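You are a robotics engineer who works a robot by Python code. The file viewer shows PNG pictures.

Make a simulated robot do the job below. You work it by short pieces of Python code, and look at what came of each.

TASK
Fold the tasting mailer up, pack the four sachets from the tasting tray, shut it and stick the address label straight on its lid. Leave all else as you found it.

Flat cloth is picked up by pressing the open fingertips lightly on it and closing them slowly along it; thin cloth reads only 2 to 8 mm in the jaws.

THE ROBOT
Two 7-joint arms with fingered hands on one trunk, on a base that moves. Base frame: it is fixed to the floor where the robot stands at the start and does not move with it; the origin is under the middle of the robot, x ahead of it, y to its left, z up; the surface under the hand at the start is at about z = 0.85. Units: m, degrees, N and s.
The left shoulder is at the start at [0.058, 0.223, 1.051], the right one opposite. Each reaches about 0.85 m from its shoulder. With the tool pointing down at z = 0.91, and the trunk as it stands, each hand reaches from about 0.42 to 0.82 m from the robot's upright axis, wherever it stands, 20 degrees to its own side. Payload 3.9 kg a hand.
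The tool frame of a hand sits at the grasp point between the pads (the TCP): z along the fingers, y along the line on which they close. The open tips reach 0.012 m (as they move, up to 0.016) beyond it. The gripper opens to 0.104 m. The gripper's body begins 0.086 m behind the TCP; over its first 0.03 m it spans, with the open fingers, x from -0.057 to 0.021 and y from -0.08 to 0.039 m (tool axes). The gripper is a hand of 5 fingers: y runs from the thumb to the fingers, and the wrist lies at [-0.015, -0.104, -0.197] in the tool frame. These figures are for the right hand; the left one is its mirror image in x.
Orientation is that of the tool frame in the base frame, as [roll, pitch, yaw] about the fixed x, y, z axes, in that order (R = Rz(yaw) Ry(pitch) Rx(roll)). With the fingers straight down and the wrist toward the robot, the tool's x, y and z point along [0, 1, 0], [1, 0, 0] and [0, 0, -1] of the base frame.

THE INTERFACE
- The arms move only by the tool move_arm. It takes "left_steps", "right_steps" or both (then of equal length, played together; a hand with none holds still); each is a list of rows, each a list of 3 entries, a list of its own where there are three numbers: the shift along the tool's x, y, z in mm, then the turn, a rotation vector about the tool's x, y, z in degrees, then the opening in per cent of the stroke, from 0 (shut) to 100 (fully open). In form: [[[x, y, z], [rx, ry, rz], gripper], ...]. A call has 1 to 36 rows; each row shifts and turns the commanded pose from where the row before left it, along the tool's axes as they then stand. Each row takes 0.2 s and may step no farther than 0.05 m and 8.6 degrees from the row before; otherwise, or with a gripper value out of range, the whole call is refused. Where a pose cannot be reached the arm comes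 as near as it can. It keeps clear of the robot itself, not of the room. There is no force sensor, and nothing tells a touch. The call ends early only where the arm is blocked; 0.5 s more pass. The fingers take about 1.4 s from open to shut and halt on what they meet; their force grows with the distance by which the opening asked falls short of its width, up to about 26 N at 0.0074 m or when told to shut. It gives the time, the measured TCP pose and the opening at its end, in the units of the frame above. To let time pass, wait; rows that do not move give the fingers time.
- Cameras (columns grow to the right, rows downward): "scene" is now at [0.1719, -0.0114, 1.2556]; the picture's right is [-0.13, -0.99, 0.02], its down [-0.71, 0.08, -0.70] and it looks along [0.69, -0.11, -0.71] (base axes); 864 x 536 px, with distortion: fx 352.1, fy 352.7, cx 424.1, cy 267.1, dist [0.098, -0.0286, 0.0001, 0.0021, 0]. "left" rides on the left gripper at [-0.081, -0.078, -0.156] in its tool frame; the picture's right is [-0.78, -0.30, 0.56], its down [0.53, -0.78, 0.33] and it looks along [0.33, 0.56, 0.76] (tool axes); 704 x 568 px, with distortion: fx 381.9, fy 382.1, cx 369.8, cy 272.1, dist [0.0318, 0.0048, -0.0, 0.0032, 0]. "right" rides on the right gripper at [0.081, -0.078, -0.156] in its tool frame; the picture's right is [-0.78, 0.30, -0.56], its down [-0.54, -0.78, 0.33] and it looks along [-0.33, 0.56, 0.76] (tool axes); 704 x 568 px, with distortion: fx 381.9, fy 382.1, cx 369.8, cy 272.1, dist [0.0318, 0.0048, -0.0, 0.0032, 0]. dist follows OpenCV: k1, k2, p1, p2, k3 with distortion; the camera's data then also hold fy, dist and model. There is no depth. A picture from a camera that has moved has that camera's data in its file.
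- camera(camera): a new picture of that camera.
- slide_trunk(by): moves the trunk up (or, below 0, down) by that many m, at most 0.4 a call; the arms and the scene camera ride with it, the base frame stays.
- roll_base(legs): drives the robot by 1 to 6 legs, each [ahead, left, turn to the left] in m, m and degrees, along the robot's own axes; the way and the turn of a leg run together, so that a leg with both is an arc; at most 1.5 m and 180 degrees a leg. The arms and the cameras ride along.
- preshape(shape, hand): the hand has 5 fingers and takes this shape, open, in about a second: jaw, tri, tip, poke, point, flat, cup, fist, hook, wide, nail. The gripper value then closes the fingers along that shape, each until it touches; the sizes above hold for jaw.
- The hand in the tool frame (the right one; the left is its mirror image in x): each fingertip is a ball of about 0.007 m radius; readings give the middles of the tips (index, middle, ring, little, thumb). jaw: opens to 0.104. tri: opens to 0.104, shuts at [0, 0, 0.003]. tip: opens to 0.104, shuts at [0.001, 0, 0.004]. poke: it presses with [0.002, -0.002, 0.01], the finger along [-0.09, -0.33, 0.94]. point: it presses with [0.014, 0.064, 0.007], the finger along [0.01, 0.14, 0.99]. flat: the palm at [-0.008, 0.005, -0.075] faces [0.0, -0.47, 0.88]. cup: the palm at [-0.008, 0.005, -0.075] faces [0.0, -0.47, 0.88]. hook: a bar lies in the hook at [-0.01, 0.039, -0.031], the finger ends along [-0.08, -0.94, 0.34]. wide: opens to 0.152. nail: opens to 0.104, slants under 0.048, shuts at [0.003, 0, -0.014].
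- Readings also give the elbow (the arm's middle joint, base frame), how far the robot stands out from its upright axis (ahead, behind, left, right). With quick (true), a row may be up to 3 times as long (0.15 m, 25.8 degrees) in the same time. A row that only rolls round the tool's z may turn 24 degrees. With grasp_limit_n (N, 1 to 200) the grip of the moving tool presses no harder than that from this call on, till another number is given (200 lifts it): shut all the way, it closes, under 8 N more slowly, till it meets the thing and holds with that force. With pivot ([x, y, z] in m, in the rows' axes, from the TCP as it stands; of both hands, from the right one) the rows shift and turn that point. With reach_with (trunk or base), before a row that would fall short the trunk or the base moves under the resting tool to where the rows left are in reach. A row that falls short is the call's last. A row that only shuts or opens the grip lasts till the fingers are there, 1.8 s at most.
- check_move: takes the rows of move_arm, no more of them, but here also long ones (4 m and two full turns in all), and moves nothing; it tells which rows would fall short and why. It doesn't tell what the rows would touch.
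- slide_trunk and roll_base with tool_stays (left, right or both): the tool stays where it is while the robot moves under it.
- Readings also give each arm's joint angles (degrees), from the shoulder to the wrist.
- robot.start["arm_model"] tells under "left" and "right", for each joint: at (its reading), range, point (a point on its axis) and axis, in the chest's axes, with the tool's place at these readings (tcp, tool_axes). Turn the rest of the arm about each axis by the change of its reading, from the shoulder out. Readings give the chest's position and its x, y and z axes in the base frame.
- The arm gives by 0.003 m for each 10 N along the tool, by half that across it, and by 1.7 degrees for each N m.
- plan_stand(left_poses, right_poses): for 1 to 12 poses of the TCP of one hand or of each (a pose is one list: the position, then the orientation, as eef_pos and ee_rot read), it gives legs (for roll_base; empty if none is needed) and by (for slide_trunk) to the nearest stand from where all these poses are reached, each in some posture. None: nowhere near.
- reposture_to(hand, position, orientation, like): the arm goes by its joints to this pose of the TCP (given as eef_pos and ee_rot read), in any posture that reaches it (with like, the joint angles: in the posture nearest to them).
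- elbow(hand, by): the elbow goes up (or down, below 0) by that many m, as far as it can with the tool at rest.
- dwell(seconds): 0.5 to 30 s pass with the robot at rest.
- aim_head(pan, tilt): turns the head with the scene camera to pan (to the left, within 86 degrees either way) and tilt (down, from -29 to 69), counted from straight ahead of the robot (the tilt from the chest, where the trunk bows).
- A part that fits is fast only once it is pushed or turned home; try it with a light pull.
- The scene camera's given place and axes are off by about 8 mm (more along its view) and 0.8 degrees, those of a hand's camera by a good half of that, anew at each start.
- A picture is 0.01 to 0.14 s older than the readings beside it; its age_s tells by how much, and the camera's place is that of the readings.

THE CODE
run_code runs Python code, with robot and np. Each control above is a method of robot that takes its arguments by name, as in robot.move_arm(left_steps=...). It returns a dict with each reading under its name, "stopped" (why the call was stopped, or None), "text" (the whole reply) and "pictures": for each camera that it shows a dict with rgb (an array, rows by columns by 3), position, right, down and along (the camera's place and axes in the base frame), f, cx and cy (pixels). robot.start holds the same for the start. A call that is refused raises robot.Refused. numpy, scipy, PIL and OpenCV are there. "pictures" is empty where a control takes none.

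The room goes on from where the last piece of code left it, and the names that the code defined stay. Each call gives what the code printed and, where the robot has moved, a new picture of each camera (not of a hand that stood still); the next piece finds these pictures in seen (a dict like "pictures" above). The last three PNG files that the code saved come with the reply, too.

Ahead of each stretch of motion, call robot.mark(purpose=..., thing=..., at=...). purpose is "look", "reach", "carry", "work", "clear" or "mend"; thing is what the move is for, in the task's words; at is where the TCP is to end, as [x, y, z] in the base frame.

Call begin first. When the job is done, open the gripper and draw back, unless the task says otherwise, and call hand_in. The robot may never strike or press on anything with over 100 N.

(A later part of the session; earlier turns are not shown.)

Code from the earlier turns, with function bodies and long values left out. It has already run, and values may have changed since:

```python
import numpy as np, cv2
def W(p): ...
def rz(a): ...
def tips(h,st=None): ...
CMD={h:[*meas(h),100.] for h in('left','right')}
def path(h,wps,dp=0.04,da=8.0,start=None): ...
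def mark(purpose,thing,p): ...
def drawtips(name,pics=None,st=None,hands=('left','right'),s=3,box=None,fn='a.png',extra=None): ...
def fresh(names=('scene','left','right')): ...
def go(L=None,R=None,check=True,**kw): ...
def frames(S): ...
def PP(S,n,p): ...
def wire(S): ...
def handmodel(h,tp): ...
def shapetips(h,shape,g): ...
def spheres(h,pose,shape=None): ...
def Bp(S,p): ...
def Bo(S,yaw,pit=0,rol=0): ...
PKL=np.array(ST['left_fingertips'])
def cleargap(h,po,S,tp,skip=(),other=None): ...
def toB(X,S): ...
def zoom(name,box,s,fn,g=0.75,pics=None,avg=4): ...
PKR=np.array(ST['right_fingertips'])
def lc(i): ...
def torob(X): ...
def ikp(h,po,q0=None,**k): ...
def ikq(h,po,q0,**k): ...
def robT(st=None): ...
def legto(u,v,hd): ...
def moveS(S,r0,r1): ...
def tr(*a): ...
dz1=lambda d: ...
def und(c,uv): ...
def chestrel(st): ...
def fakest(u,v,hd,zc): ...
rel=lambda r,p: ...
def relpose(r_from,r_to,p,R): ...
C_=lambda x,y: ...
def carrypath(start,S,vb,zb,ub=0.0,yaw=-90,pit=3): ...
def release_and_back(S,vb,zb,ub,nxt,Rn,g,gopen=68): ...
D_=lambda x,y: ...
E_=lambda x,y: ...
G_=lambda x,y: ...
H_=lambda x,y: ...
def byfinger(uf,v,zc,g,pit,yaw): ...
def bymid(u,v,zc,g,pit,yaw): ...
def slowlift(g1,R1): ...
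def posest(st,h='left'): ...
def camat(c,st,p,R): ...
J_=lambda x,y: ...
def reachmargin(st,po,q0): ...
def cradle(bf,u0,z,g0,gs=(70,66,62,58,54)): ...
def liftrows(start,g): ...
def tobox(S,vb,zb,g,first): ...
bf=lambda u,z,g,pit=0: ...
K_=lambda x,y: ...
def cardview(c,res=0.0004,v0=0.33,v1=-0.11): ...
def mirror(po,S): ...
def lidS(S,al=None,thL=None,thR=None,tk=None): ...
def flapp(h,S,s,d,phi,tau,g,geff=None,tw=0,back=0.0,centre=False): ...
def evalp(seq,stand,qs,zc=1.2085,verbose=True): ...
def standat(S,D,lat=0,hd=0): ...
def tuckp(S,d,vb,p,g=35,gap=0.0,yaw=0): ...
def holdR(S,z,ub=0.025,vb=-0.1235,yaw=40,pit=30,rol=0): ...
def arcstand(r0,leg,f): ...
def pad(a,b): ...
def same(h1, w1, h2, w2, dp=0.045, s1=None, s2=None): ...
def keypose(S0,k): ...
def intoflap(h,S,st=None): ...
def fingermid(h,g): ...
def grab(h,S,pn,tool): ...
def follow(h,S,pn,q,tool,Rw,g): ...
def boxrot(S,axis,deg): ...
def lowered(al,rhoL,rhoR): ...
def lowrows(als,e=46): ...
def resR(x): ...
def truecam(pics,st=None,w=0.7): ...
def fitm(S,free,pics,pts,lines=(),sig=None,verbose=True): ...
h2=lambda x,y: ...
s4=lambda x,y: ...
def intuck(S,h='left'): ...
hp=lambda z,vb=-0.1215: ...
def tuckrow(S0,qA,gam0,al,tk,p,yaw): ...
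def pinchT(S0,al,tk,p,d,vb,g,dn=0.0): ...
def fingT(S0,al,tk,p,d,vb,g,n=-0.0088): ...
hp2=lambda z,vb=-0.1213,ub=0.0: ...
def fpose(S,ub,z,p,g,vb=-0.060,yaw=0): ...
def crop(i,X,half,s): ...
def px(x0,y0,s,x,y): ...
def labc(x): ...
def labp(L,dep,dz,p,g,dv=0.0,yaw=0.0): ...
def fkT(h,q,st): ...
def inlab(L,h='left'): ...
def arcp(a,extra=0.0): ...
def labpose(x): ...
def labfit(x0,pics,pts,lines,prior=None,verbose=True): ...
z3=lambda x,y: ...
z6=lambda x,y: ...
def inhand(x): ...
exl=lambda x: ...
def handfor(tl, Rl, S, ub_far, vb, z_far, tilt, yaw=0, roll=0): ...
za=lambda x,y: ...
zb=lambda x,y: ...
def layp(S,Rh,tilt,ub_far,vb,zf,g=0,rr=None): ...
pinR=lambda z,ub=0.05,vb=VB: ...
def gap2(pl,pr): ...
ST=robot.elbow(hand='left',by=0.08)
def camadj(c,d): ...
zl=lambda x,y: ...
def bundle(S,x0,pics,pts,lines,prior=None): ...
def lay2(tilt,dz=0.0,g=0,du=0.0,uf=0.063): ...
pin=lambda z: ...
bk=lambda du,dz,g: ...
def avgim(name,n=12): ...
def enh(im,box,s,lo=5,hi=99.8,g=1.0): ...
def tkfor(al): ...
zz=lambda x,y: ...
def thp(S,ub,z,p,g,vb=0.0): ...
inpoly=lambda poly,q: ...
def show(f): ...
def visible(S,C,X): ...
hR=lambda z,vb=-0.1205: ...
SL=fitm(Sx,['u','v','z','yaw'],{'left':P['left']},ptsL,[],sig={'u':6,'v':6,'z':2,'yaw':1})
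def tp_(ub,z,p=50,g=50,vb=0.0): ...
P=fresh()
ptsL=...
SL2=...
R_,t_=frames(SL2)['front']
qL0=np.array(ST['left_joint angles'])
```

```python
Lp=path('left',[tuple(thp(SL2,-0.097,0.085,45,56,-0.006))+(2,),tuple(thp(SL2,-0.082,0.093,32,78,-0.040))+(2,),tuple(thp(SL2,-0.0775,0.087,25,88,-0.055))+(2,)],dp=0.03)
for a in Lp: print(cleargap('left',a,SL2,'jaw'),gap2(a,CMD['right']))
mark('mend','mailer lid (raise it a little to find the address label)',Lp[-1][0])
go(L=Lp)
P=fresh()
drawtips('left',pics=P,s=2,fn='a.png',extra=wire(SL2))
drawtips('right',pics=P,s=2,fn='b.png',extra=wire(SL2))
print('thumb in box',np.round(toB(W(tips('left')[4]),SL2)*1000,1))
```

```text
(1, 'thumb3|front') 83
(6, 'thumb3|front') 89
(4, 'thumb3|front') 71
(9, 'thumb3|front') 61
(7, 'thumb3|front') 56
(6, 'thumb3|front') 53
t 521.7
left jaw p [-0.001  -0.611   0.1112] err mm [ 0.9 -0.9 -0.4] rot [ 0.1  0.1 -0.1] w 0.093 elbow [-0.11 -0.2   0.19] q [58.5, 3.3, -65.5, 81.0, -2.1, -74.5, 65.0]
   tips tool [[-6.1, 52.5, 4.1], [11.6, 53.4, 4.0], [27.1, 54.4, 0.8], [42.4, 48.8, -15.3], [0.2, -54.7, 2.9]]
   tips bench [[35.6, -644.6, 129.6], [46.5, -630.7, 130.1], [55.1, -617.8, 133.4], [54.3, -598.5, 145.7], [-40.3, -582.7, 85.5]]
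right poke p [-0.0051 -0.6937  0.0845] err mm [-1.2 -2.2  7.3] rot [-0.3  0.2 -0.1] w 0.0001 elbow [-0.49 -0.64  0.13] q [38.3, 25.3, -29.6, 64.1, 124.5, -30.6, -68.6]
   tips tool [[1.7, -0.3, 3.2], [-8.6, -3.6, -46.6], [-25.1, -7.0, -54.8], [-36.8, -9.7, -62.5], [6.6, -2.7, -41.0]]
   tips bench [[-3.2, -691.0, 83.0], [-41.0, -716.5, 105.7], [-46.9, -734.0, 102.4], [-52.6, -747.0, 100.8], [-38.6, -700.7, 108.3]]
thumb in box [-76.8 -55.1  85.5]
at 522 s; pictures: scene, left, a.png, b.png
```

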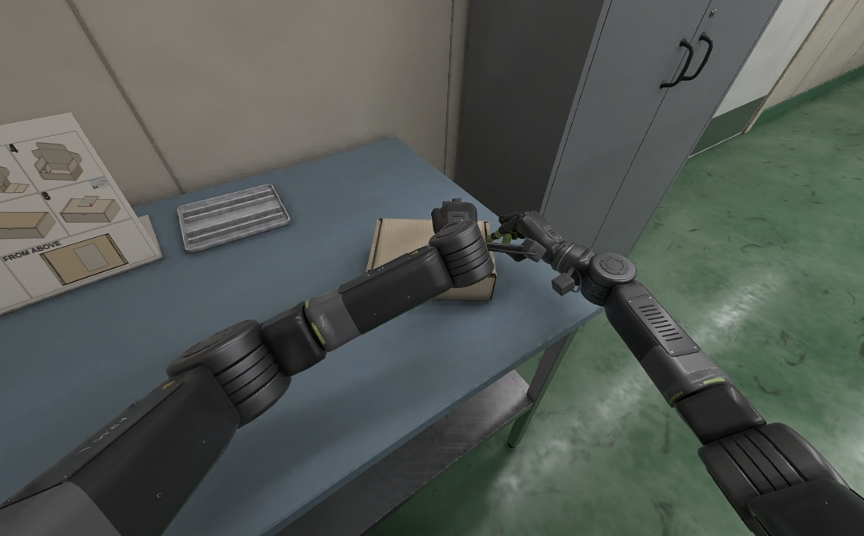

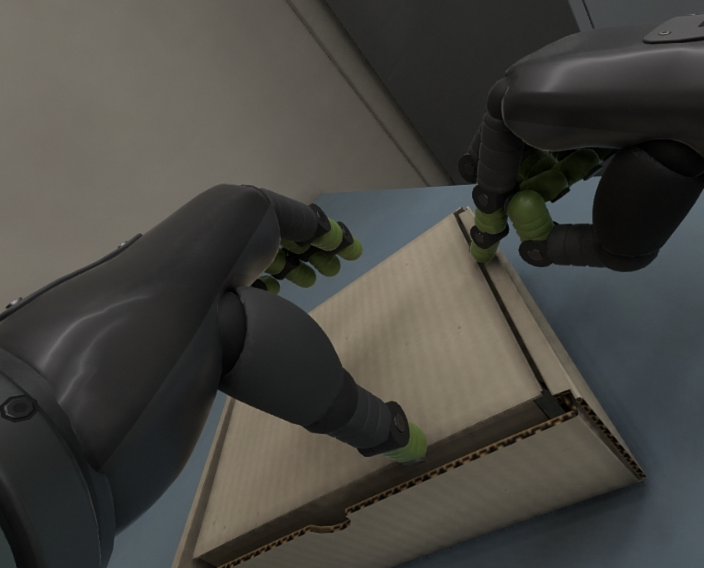

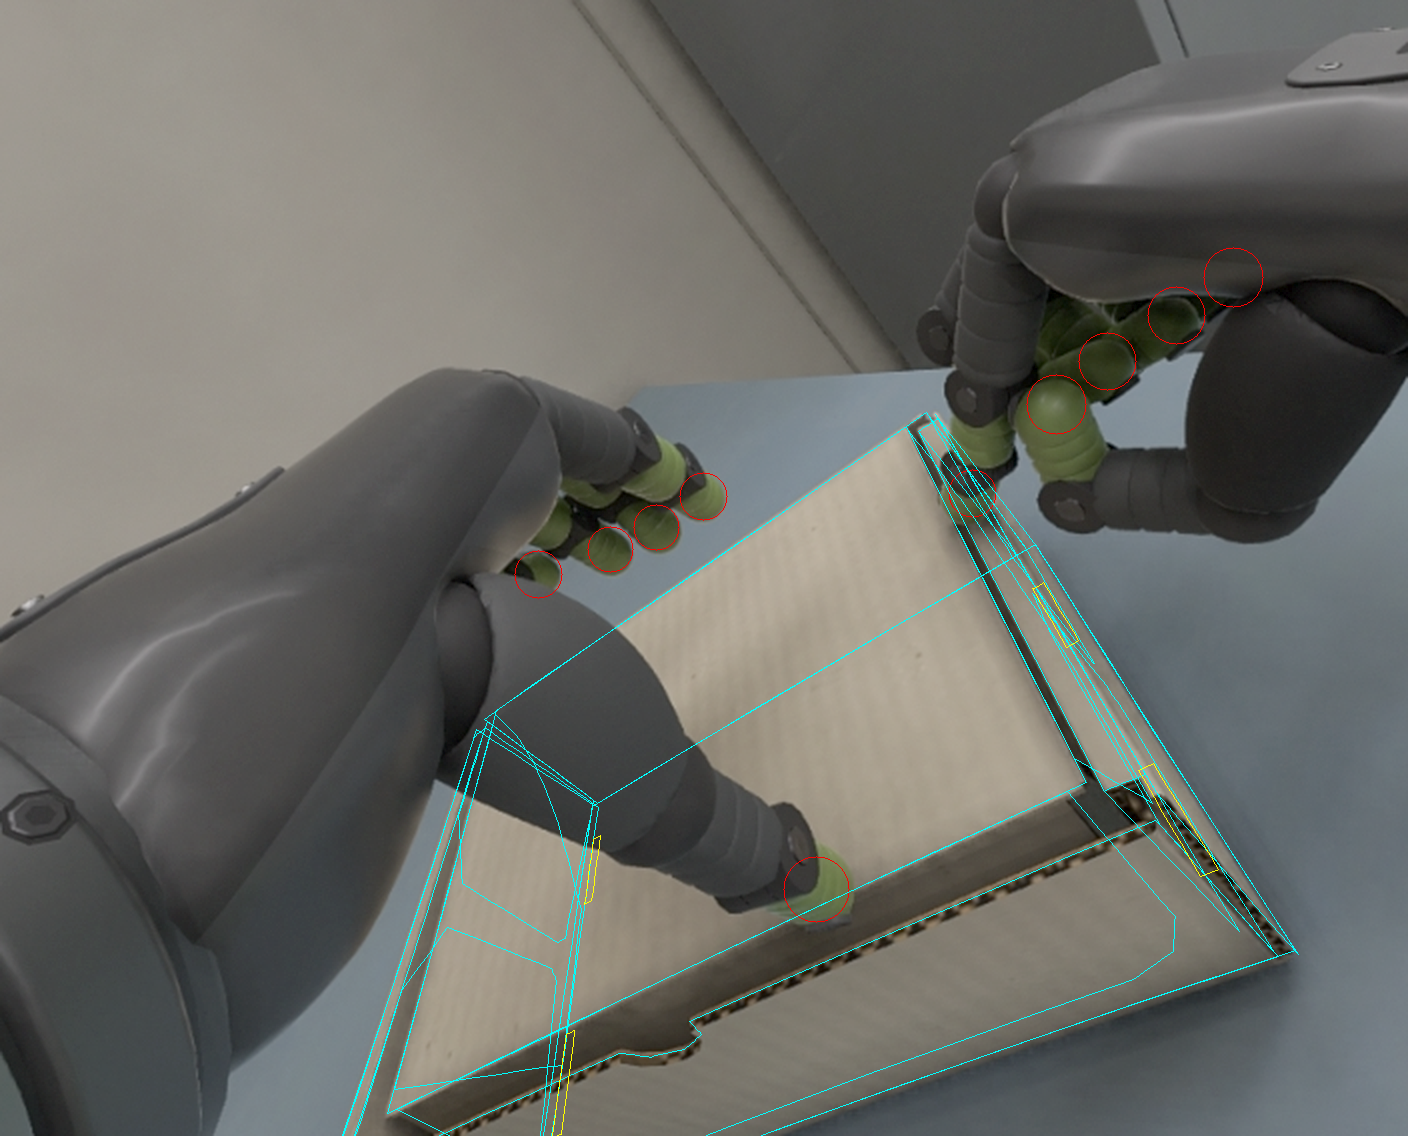

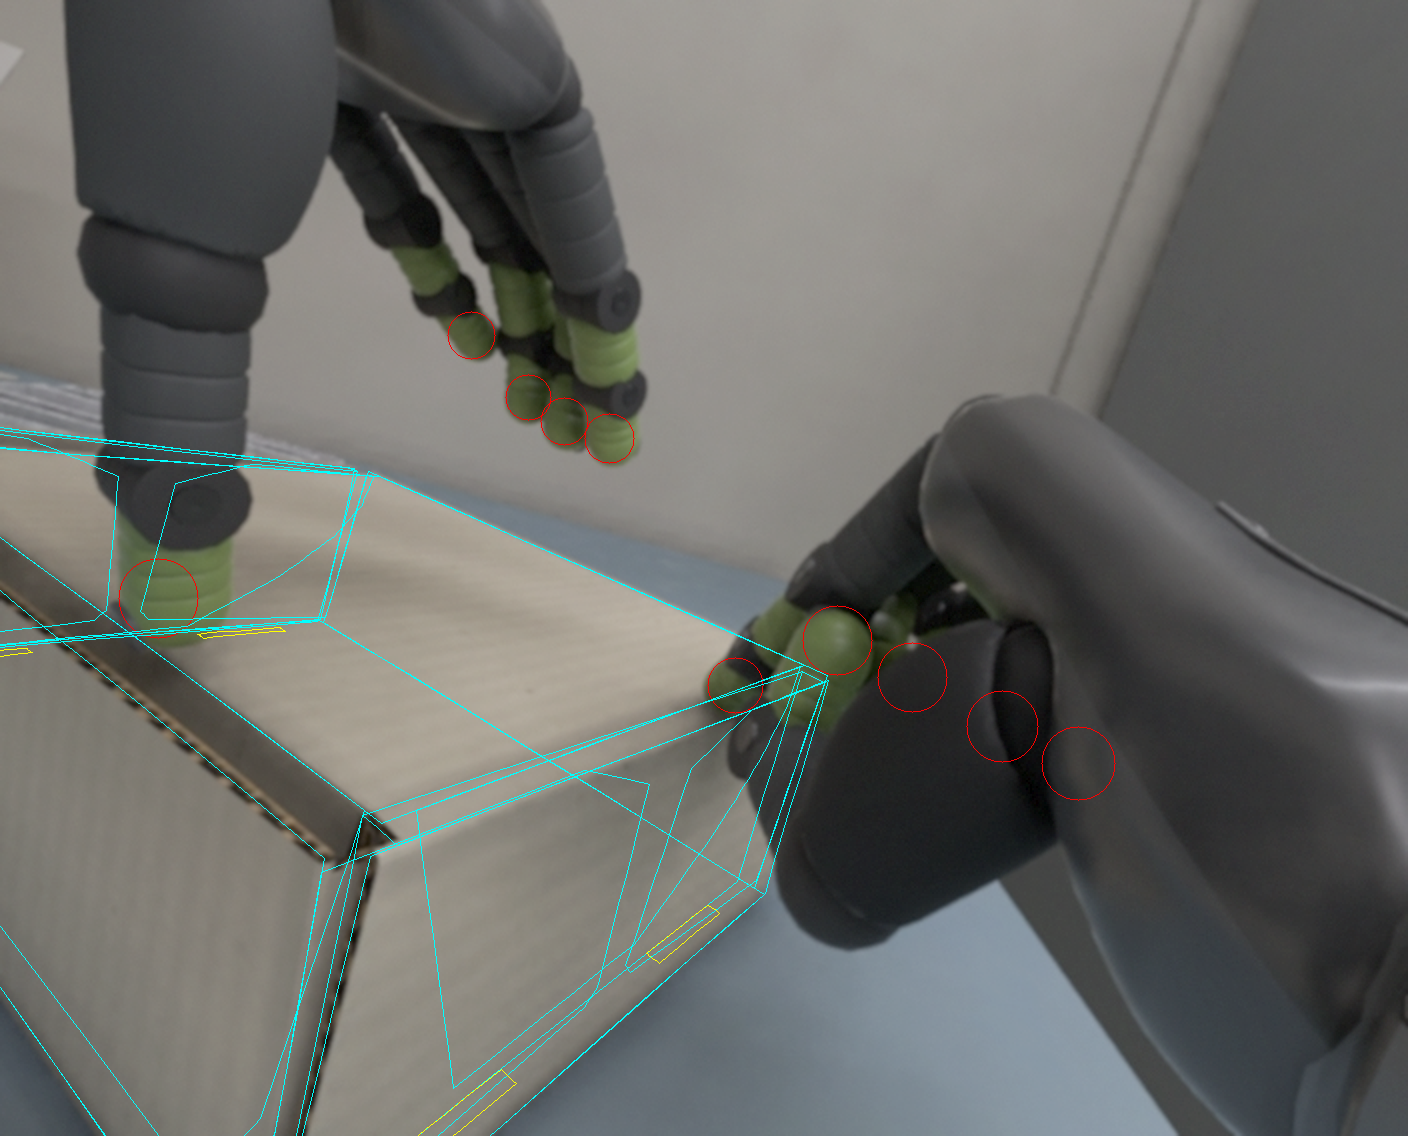

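```python
tq=lambda ub,z,p=25,g=88,vb=-0.055: thp(SL2,ub,z,p,g,vb)
Lp=path('left',[tuple(tq(-0.0805,0.080))+(1,),tuple(tq(-0.0800,0.069))+(3,)])
Rp=path('right',[tuple(hR(0.0745,-0.1188))+(2,)])
go(L=Lp,R=Rp)
P=fresh()
print('thumb in box',np.round(toB(W(tips('left')[4]),SL2)*1000,1))
drawtips('left',pics=P,s=4,box=(300,360,620,560),fn='a.png',extra=wire(SL2))
drawtips('right',pics=P,s=4,box=(0,220,260,480),fn='b.png',extra=wire(SL2))
```

```text
t 523.1
left jaw p [-0.0047 -0.6103  0.098 ] err mm [-0.7 -1.7  4.4] rot [ 0.1  0.  -0. ] w 0.0893 elbow [-0.11 -0.2   0.18] q [58.0, 3.7, -67.1, 80.3, -2.4, -73.3, 66.7]
   tips tool [[-6.1, 52.5, 4.1], [11.6, 53.4, 4.0], [27.1, 54.4, 0.8], [42.1, 49.7, -14.7], [0.7, -51.3, 3.1]]
   tips bench [[31.9, -644.0, 116.4], [42.8, -630.1, 116.9], [51.5, -617.2, 120.2], [51.4, -598.7, 132.3], [-41.1, -583.5, 73.6]]
right poke p [-0.0053 -0.6931  0.083 ] err mm [-1.3 -1.6  7.8] rot [-0.2  0.3 -0.2] w 0.0001 elbow [-0.5  -0.63  0.13] q [38.4, 25.0, -29.4, 63.7, 124.5, -30.8, -68.8]
   tips tool [[2.1, 1.0, 3.3], [-8.6, -3.6, -46.6], [-25.1, -7.0, -54.8], [-36.8, -9.7, -62.5], [6.6, -2.7, -41.0]]
   tips bench [[-2.5, -690.2, 82.6], [-41.1, -716.0, 104.2], [-46.9, -733.5, 100.9], [-52.6, -746.5, 99.3], [-38.7, -700.1, 106.8]]
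thumb in box [-77.  -56.2  73.6]
at 523 s; pictures: scene, left, a.png, b.png
```

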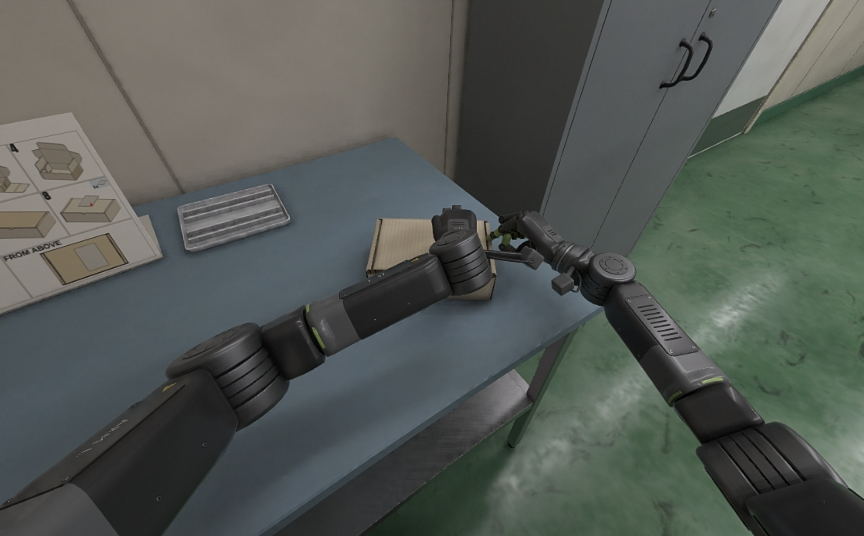

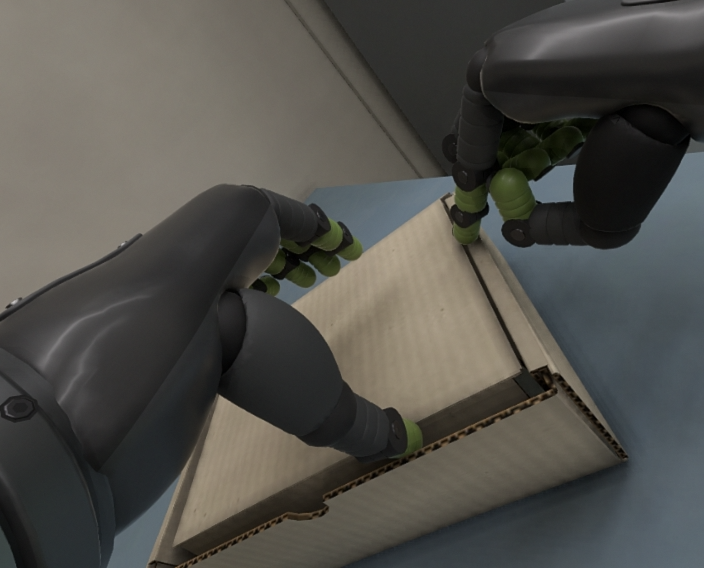

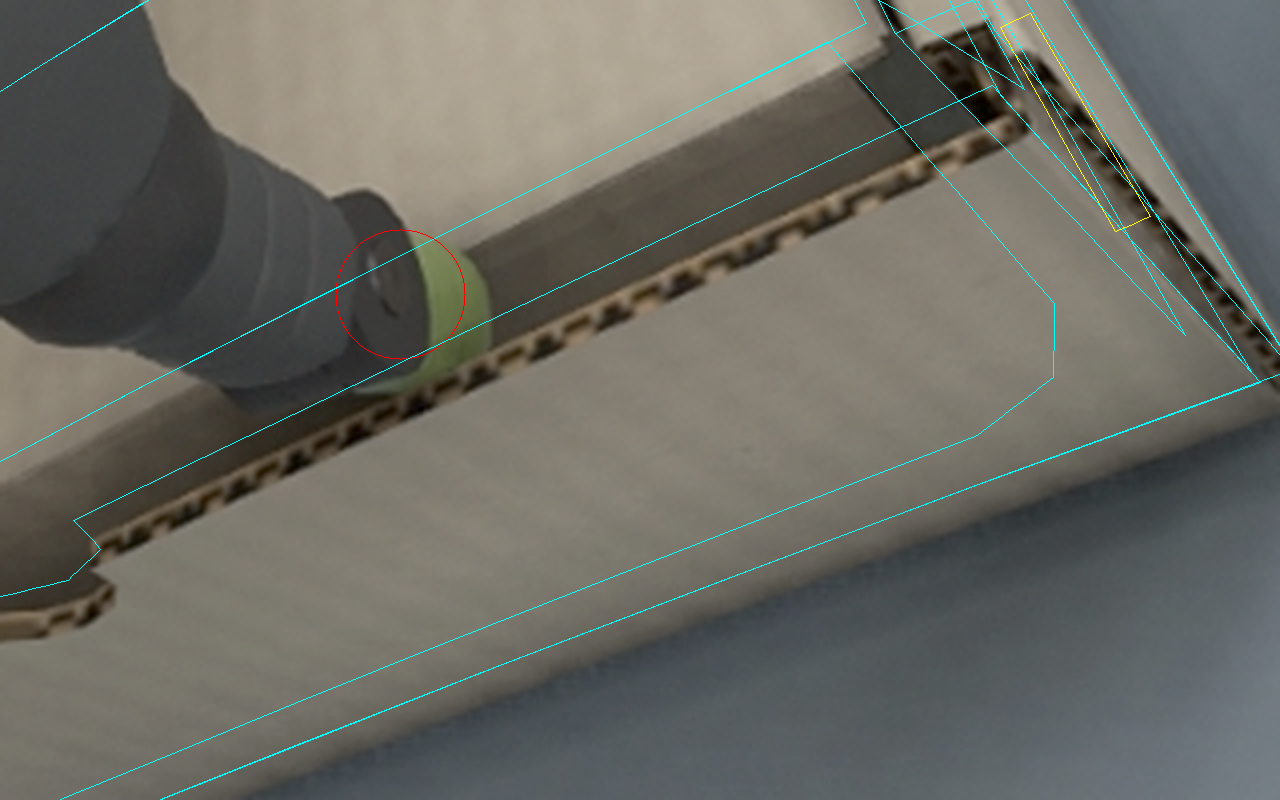

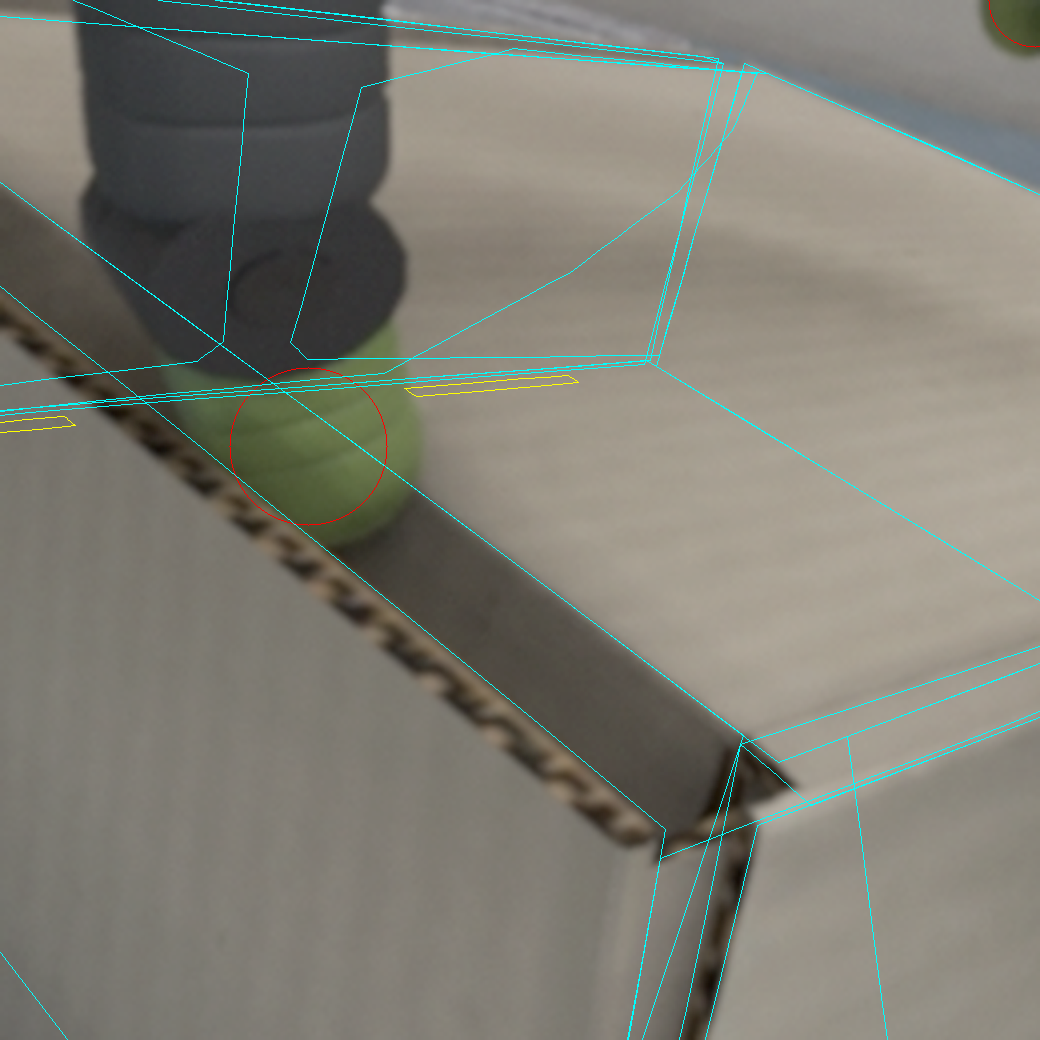

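```python
Lp=path('left',[tuple(tq(-0.0845,0.0665))+(2,),tuple(tq(-0.0845,0.0665))+(1,),tuple(tq(-0.0735,0.0685))+(2,)])
go(L=Lp)
print('thumb in box',np.round(toB(W(tips('left')[4]),SL2)*1000,1))
P=fresh()
drawtips('left',pics=P,s=4,box=(300,360,620,560),fn='a.png',extra=wire(SL2))
drawtips('right',pics=P,s=4,box=(0,220,260,480),fn='b.png',extra=wire(SL2))
```

```text
t 524.6
left jaw p [ 0.001  -0.6139  0.0982] err mm [-0.3 -1.5  5.1] rot [0.2 0.1 0.1] w 0.0924 elbow [-0.11 -0.2   0.19] q [58.3, 3.1, -66.6, 78.6, -2.2, -72.3, 66.2]
   tips tool [[-6.1, 52.5, 4.1], [11.6, 53.4, 4.0], [27.1, 54.4, 0.8], [42.8, 49.2, -15.4], [1.5, -59.1, 1.5]]
   tips bench [[37.5, -647.6, 116.5], [48.5, -633.7, 117.0], [57.2, -620.9, 120.3], [57.0, -601.4, 132.9], [-41.2, -581.7, 72.1]]
right poke p [-0.005  -0.6931  0.0831] err mm [-1.1 -1.6  7.9] rot [-0.3  0.1 -0. ] w 0.0001 elbow [-0.5  -0.63  0.13] q [38.4, 25.1, -29.4, 63.7, 124.5, -30.8, -68.8]
   tips tool [[2.1, 1.0, 3.3], [-8.6, -3.6, -46.6], [-25.1, -7.0, -54.8], [-36.8, -9.7, -62.5], [6.6, -2.7, -41.0]]
   tips bench [[-2.2, -690.2, 82.7], [-41.0, -715.9, 104.3], [-46.8, -733.3, 101.0], [-52.6, -746.3, 99.4], [-38.5, -700.0, 106.9]]
thumb in box [-78.1 -54.8  72.1]
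at 525 s; pictures: scene, left, a.png, b.png
```

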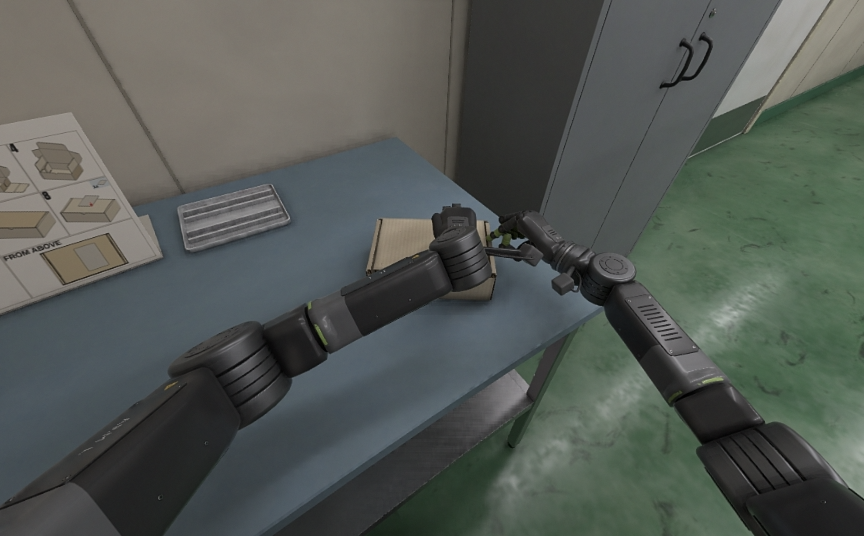

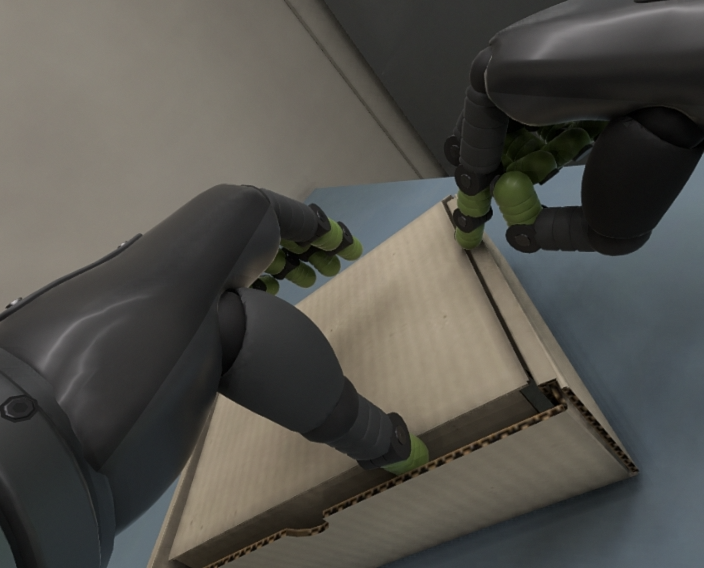

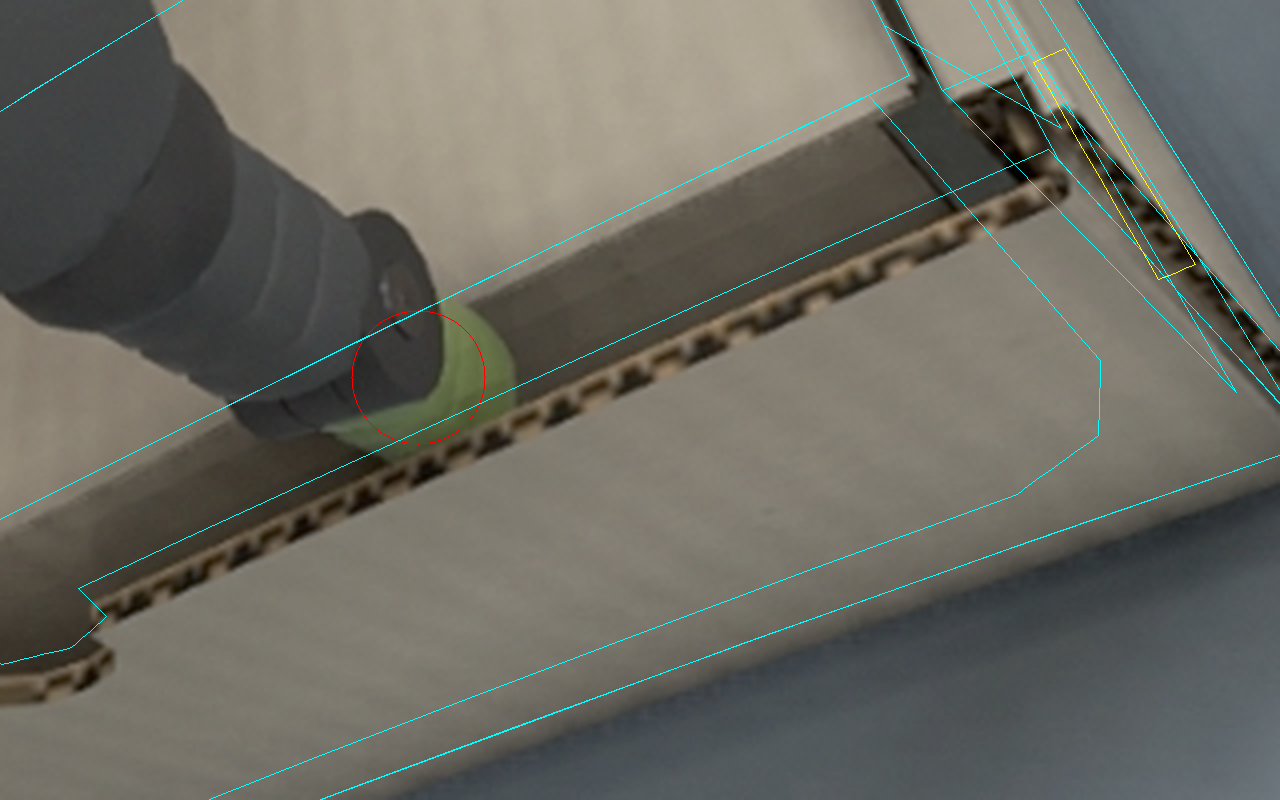

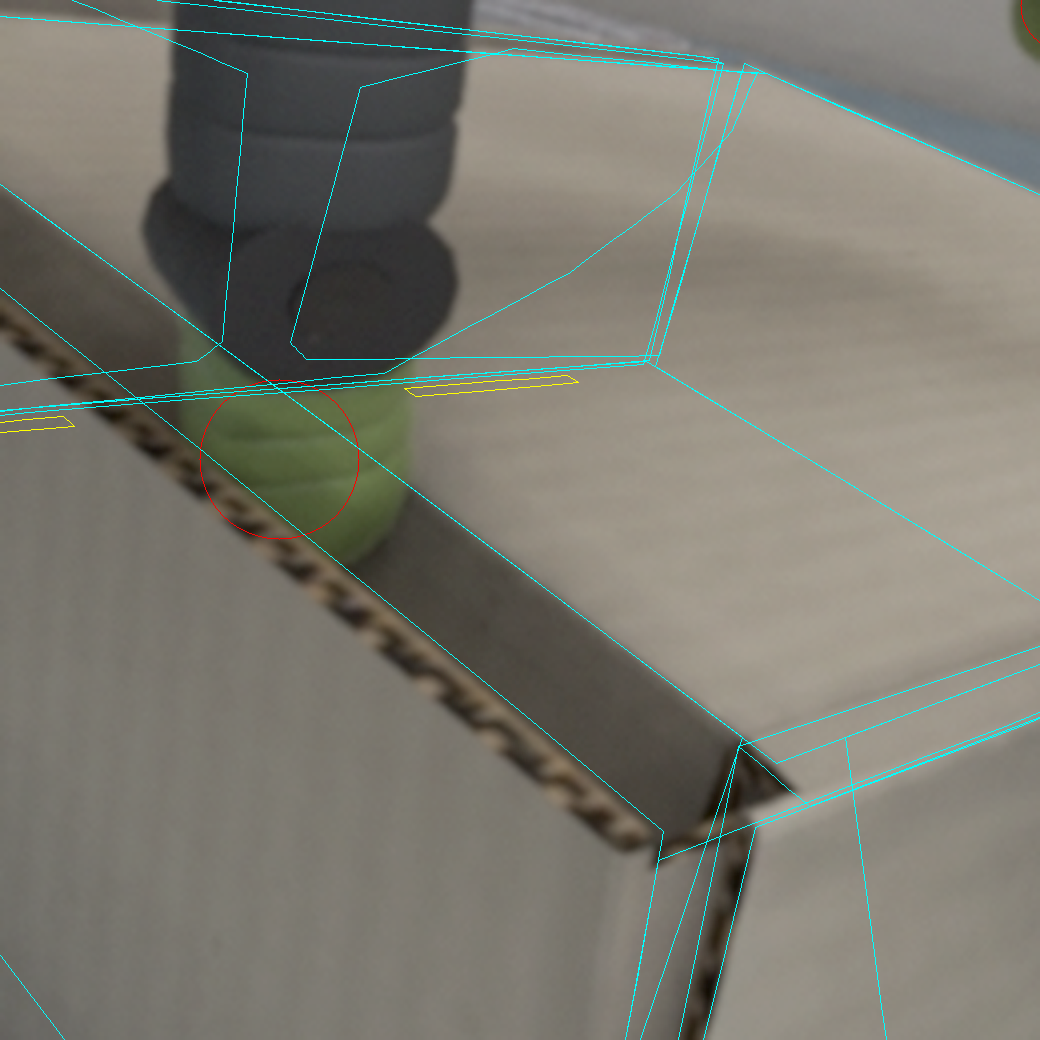

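```python
Lp=path('left',[tuple(tq(-0.0705,0.073))+(1,),tuple(tq(-0.0700,0.088))+(4,)])
go(L=Lp)
print('thumb in box',np.round(toB(W(tips('left')[4]),SL2)*1000,1))
P=fresh()
drawtips('right',pics=P,s=3,box=(0,170,400,500),fn='b.png',extra=wire(SL2))
```

```text
t 526.8
left jaw p [ 0.0037 -0.6154  0.1134] err mm [-0.5 -0.9  0.8] rot [-0.   0.1 -0.1] w 0.0909 elbow [-0.11 -0.2   0.19] q [59.5, 3.0, -65.6, 79.1, -1.4, -73.3, 65.0]
   tips tool [[-6.1, 52.5, 4.1], [11.6, 53.4, 4.0], [27.1, 54.4, 0.8], [42.9, 52.4, -15.5], [0.1, -53.9, 3.0]]
   tips bench [[40.3, -649.0, 131.9], [51.2, -635.0, 132.3], [59.9, -622.1, 135.7], [62.0, -604.2, 149.6], [-35.0, -587.7, 87.9]]
right poke p [-0.005  -0.6933  0.0831] err mm [-1.  -1.8  7.9] rot [-0.2  0.3 -0.2] w 0.0001 elbow [-0.5  -0.63  0.13] q [38.4, 25.1, -29.4, 63.8, 124.5, -30.8, -68.8]
   tips tool [[2.1, 1.0, 3.3], [-8.6, -3.6, -46.6], [-25.1, -7.0, -54.8], [-36.8, -9.7, -62.5], [6.6, -2.7, -41.0]]
   tips bench [[-2.2, -690.4, 82.7], [-40.8, -716.2, 104.3], [-46.6, -733.7, 101.0], [-52.3, -746.7, 99.4], [-38.4, -700.3, 106.9]]
thumb in box [-69.6 -56.   87.9]
at 527 s; pictures: scene, left, b.png
```

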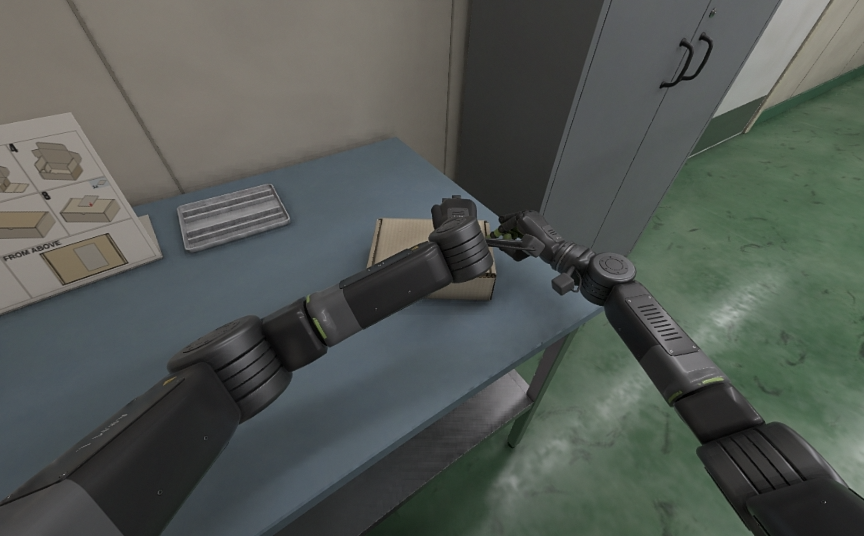

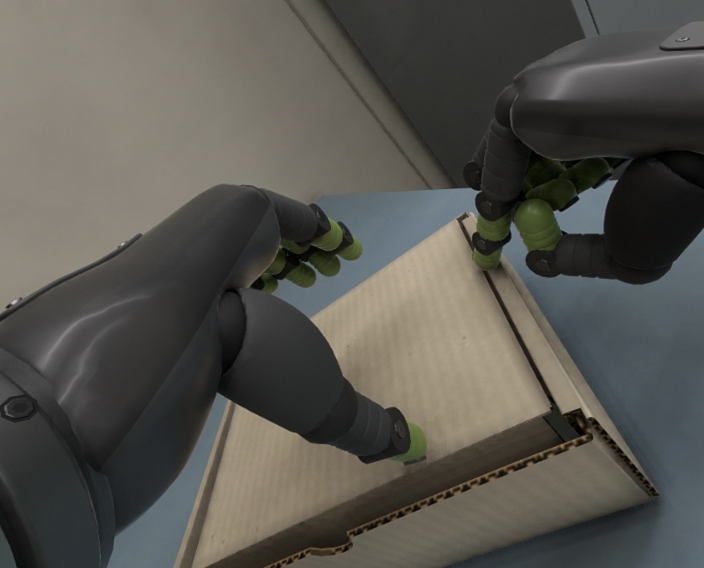

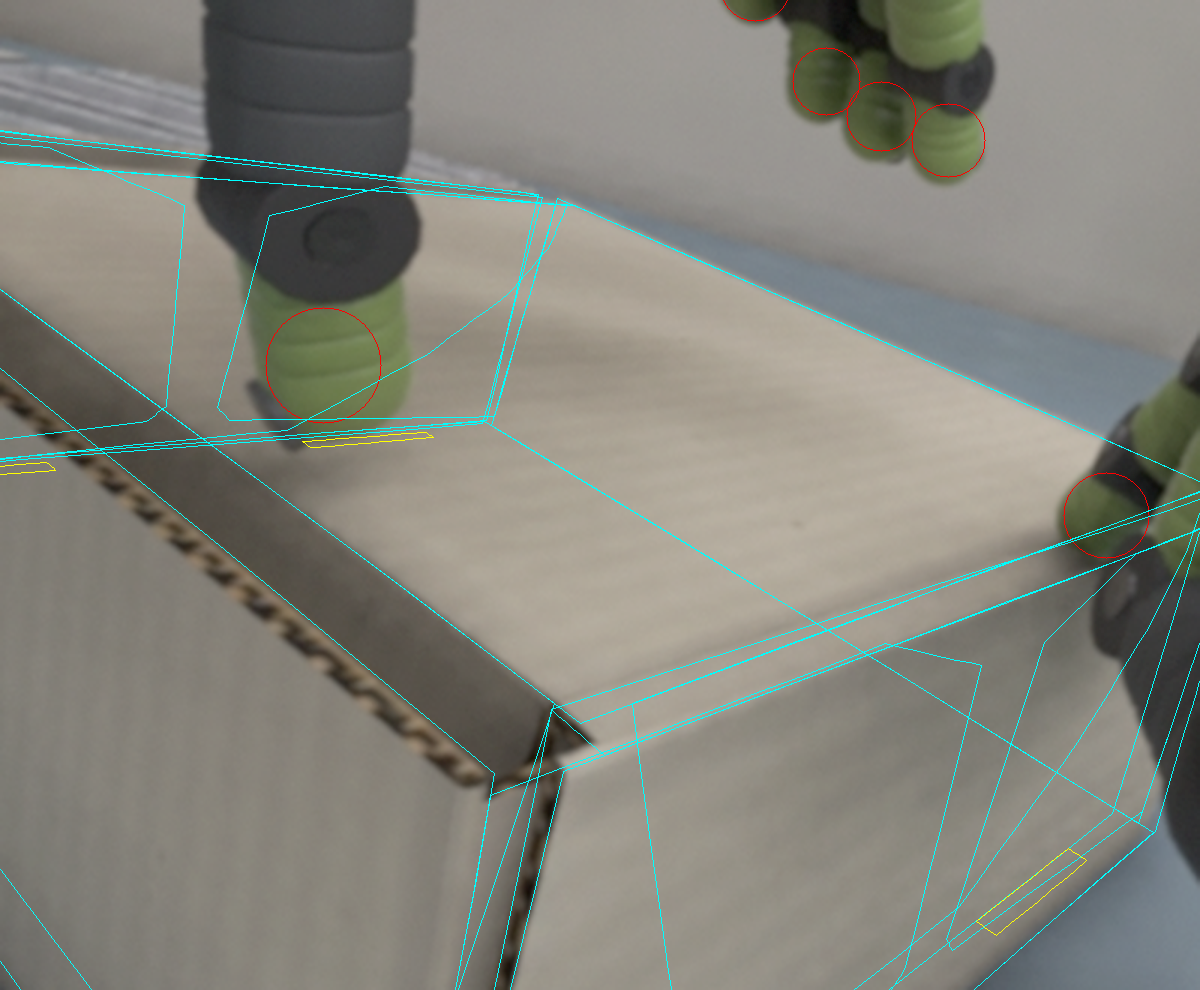

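```python
ptsL=[('left','front',[-0.155,-0.011,-0.0014],(350,537.5)),('left','front',[-0.155,-0.12,-0.0014],(592,440)),
('left','lid',[0.154,-0.112,0],(457,219)),('left','lid',[0.309,-0.112,-0.0014],(553,411)),('left','stripR',[-0.0765,-0.2066,-0.0014],(563,414)),('left','outR',[-0.0805,-0.1243,-0.0014],(659,494))]
SL3=fitm(SL2,['u','v','z','yaw','front','lid','back'],{'left':P['left']},ptsL,[],sig={'u':4,'v':4,'z':1,'yaw':1,'front':3,'lid':1,'back':1})
for n,q in [('front',[-0.155,0,0]),('tuck',[0.309,0,0]),('lid',[0.154,0,0])]: print(n,q,np.round(toB(W(PP(SL3,n,q)),SL3)*1000,1))
drawtips('left',pics=P,s=3,box=(300,180,704,568),fn='a.png',extra=wire(SL3))
def pkL(S,ub,z,vb=-0.068,yaw=-70,pit=19,rol=0):
    R_=Bo(S,yaw,pit,rol); return [Bp(S,[ub,vb,z])-R_@PKL[0],R_,0]
qL0=np.array(ST['left_joint angles']); spR=spheres('right',CMD['right'],PKR)
for yaw in (-55,-70,-85):
  for rol in (-15,-5,5,15):
    po=pkL(SL3,-0.078,0.066,-0.068,yaw,19,rol); q,e,el,wr,mg=ikq('left',po,qL0)
    fd=rz(SL3['yaw']).T@po[1]@[0.09,-0.33,0.94]
    print(yaw,rol,np.round(fd,2),cleargap('left',po,SL3,PKL,skip=[(a,b) for a in('index3','index2') for b in('tuck','lid','front')],other=spR),round(e,1),round(mg),np.round(el,3),np.round(q),np.round(toB(W(po[0]+po[1]@[-0.081,-0.078,-0.156]),SL3),3))
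```

```text
[-3.0, -0.2, 0.5, -0.2, -0.6, 0.5, 0.1, -0.5, -2.5, -1.3, 5.0, 0.8]
{'u': (0.0549, 0.9), 'v': (-0.5823, 1.0), 'z': (-0.0003, 1.1), 'yaw': (-35.7, 0.4), 'front': (84.5, 0.7), 'lid': (95.6, 0.9), 'back': (86.8, 0.6)}
front [-0.155, 0, 0] [-86.9  -0.   74.6]
tuck [0.309, 0, 0] [-70.5  -0.   67.8]
lid [0.154, 0, 0] [84.3 -0.  74.4]
-55 -15 [-0.13 -0.08 -0.99] (1, 'thumb2|front') 0.0 37 [-0.077 -0.148  0.196] [ 59.  14. -58.  65.  89. -48. -28.] [-0.18   0.019  0.205]
-55 -5 [ 0.    0.01 -1.  ] (2, 'thumb2|front') 0.0 40 [-0.07  -0.133  0.2  ] [ 60.  17. -63.  74.  74. -42. -15.] [-0.203 -0.     0.197]
-55 5 [ 0.13  0.11 -0.99] (4, 'thumb2|front') 0.0 41 [-0.069 -0.127  0.199] [ 60.  18. -67.  81.  55. -40.  -1.] [-0.223 -0.02   0.184]
-55 15 [ 0.26  0.21 -0.94] (5, 'thumb2|front') 0.0 40 [-0.073 -0.127  0.192] [ 58.  17. -68.  87.  36. -43.  10.] [-0.24  -0.039  0.167]
-70 -15 [-0.15 -0.05 -0.99] (4, 'thumb2|front') 0.0 31 [-0.077 -0.189  0.232] [ 67.   8. -64.  45. 111. -59. -54.] [-0.154  0.042  0.205]
-70 -5 [ 0.01  0.01 -1.  ] (3, 'thumb2|front') 0.0 36 [-0.069 -0.159  0.219] [ 64.  13. -64.  60.  98. -50. -46.] [-0.181  0.03   0.197]
-70 5 [ 0.16  0.07 -0.99] (2, 'thumb2|front') 0.0 39 [-0.067 -0.139  0.209] [ 62.  16. -65.  71.  83. -43. -36.] [-0.206  0.016  0.184]
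-70 15 [ 0.3   0.14 -0.94] (3, 'thumb2|front') 0.0 42 [-0.065 -0.125  0.204] [ 60.  19. -68.  80.  65. -37. -23.] [-0.227  0.002  0.167]
-85 -15 [-0.16 -0.   -0.99] (7, 'thumb2|lid') 7.6 5 [-0.12  -0.273  0.282] [ 77.  -8. -79.   7. 134. -79. -82.] [-0.123  0.058  0.205]
-85 -5 [ 0.01  0.01 -1.  ] (5, 'thumb2|front') 0.0 28 [-0.08  -0.206  0.248] [ 70.   5. -67.  40. 115. -64. -70.] [-0.152  0.053  0.197]
-85 5 [ 0.17  0.02 -0.99] (3, 'thumb2|front') 0.0 36 [-0.062 -0.166  0.24 ] [ 69.  13. -72.  57. 111. -50. -65.] [-0.18   0.046  0.184]
-85 15 [ 0.33  0.05 -0.94] (1, 'thumb2|front') 0.0 40 [-0.058 -0.138  0.226] [ 65.  17. -71.  69.  98. -41. -58.] [-0.204  0.038  0.167]
at 527 s; pictures: a.png
```

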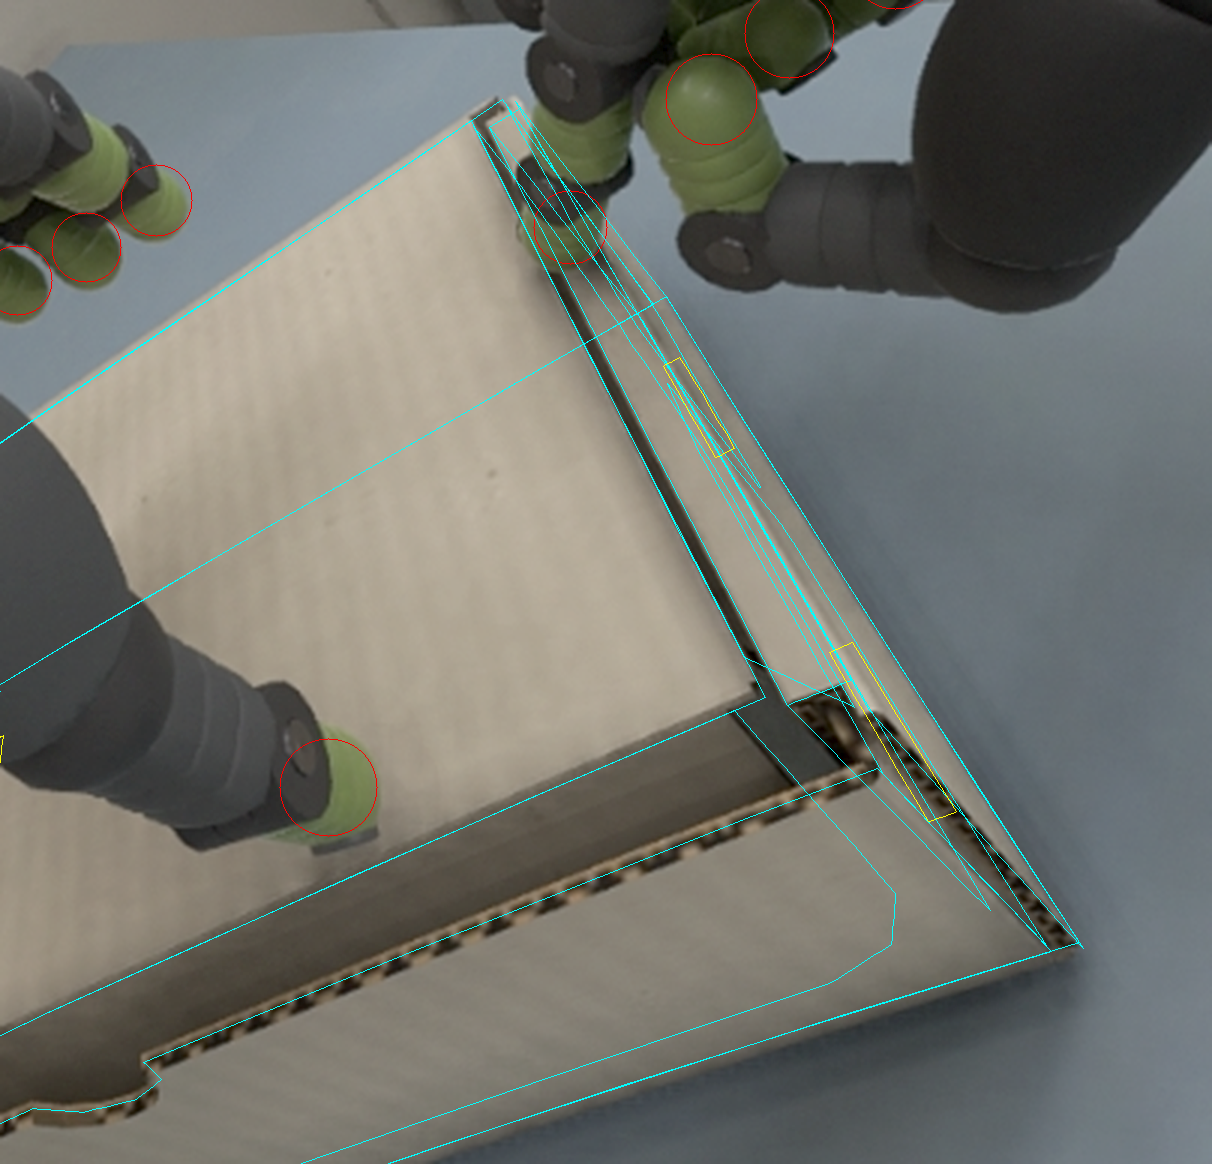

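```python
for yaw in (-55,-65,-75):
 for pit in (0,6,12):
  for rol in (0,8):
    po=pkL(SL3,-0.079,0.063,-0.068,yaw,pit,rol); q,e,el,wr,mg=ikq('left',po,qL0)
    fd=rz(SL3['yaw']).T@po[1]@[0.09,-0.33,0.94]
    print(yaw,pit,rol,np.round(fd,2),cleargap('left',po,SL3,PKL,skip=[(a,b) for a in('index3','index2') for b in('tuck','lid','front')],other=spR),round(e,1),round(mg),np.round(el,3),np.round(q))
```

```text
-55 0 0 [-0.12  0.32 -0.94] (7, 'thumb2|front') 0.0 32 [-0.068 -0.187  0.25 ] [ 71.   9. -72.  66.  69. -57.  -6.]
-55 0 8 [-0.01  0.4  -0.92] (7, 'thumb2|front') 0.0 33 [-0.067 -0.185  0.249] [ 71.  10. -75.  71.  59. -57.   0.]
-55 6 0 [-0.06  0.24 -0.97] (5, 'thumb2|front') 0.0 35 [-0.066 -0.167  0.234] [ 67.  12. -70.  71.  67. -52.  -5.]
-55 6 8 [ 0.05  0.32 -0.95] (5, 'thumb2|front') 0.0 36 [-0.065 -0.165  0.232] [ 67.  13. -72.  76.  55. -53.   2.]
-55 12 0 [ 0.    0.16 -0.99] (3, 'thumb2|front') 0.0 38 [-0.065 -0.148  0.218] [ 64.  15. -68.  75.  65. -47.  -6.]
-55 12 8 [ 0.1   0.23 -0.97] (4, 'thumb2|front') 0.0 38 [-0.065 -0.146  0.217] [ 64.  15. -70.  80.  52. -47.   3.]
-65 0 0 [-0.06  0.34 -0.94] (7, 'thumb2|front') 0.0 31 [-0.07  -0.195  0.257] [ 72.   8. -73.  60.  80. -58. -22.]
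-65 0 8 [ 0.06  0.39 -0.92] (6, 'thumb2|front') 0.0 33 [-0.066 -0.186  0.254] [ 72.  10. -75.  68.  69. -55. -15.]
-65 6 0 [-0.02  0.25 -0.97] (4, 'thumb2|front') 0.0 34 [-0.067 -0.176  0.24 ] [ 68.  11. -69.  65.  79. -54. -23.]
-65 6 8 [ 0.1   0.3  -0.95] (5, 'thumb2|front') 0.0 36 [-0.064 -0.166  0.237] [ 68.  13. -72.  72.  68. -51. -16.]
-65 12 0 [ 0.03  0.15 -0.99] (2, 'thumb2|front') 0.0 36 [-0.068 -0.158  0.221] [ 64.  13. -66.  68.  79. -49. -26.]
-65 12 8 [ 0.14  0.21 -0.97] (3, 'thumb2|front') 0.0 38 [-0.065 -0.148  0.219] [ 64.  15. -69.  75.  67. -46. -18.]
-75 0 0 [ 0.    0.34 -0.94] (7, 'thumb2|front') 0.0 28 [-0.076 -0.209  0.261] [ 73.   5. -71.  53.  87. -62. -38.]
-75 0 8 [ 0.13  0.38 -0.92] (6, 'thumb2|front') 0.0 31 [-0.069 -0.192  0.255] [ 72.   8. -73.  63.  78. -57. -32.]
-75 6 0 [ 0.03  0.25 -0.97] (5, 'thumb2|front') 0.0 31 [-0.072 -0.191  0.245] [ 70.   8. -68.  57.  89. -58. -41.]
-75 6 8 [ 0.15  0.28 -0.95] (4, 'thumb2|front') 0.0 34 [-0.066 -0.173  0.239] [ 68.  11. -70.  66.  79. -53. -34.]
-75 12 0 [ 0.05  0.15 -0.99] (2, 'thumb2|front') 0.0 34 [-0.068 -0.173  0.235] [ 67.  11. -68.  60.  93. -53. -44.]
-75 12 8 [ 0.18  0.18 -0.97] (2, 'thumb2|front') 0.0 37 [-0.063 -0.156  0.23 ] [ 66.  14. -70.  69.  83. -47. -37.]
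at 527 s; pictures: none, as the robot has not moved
```

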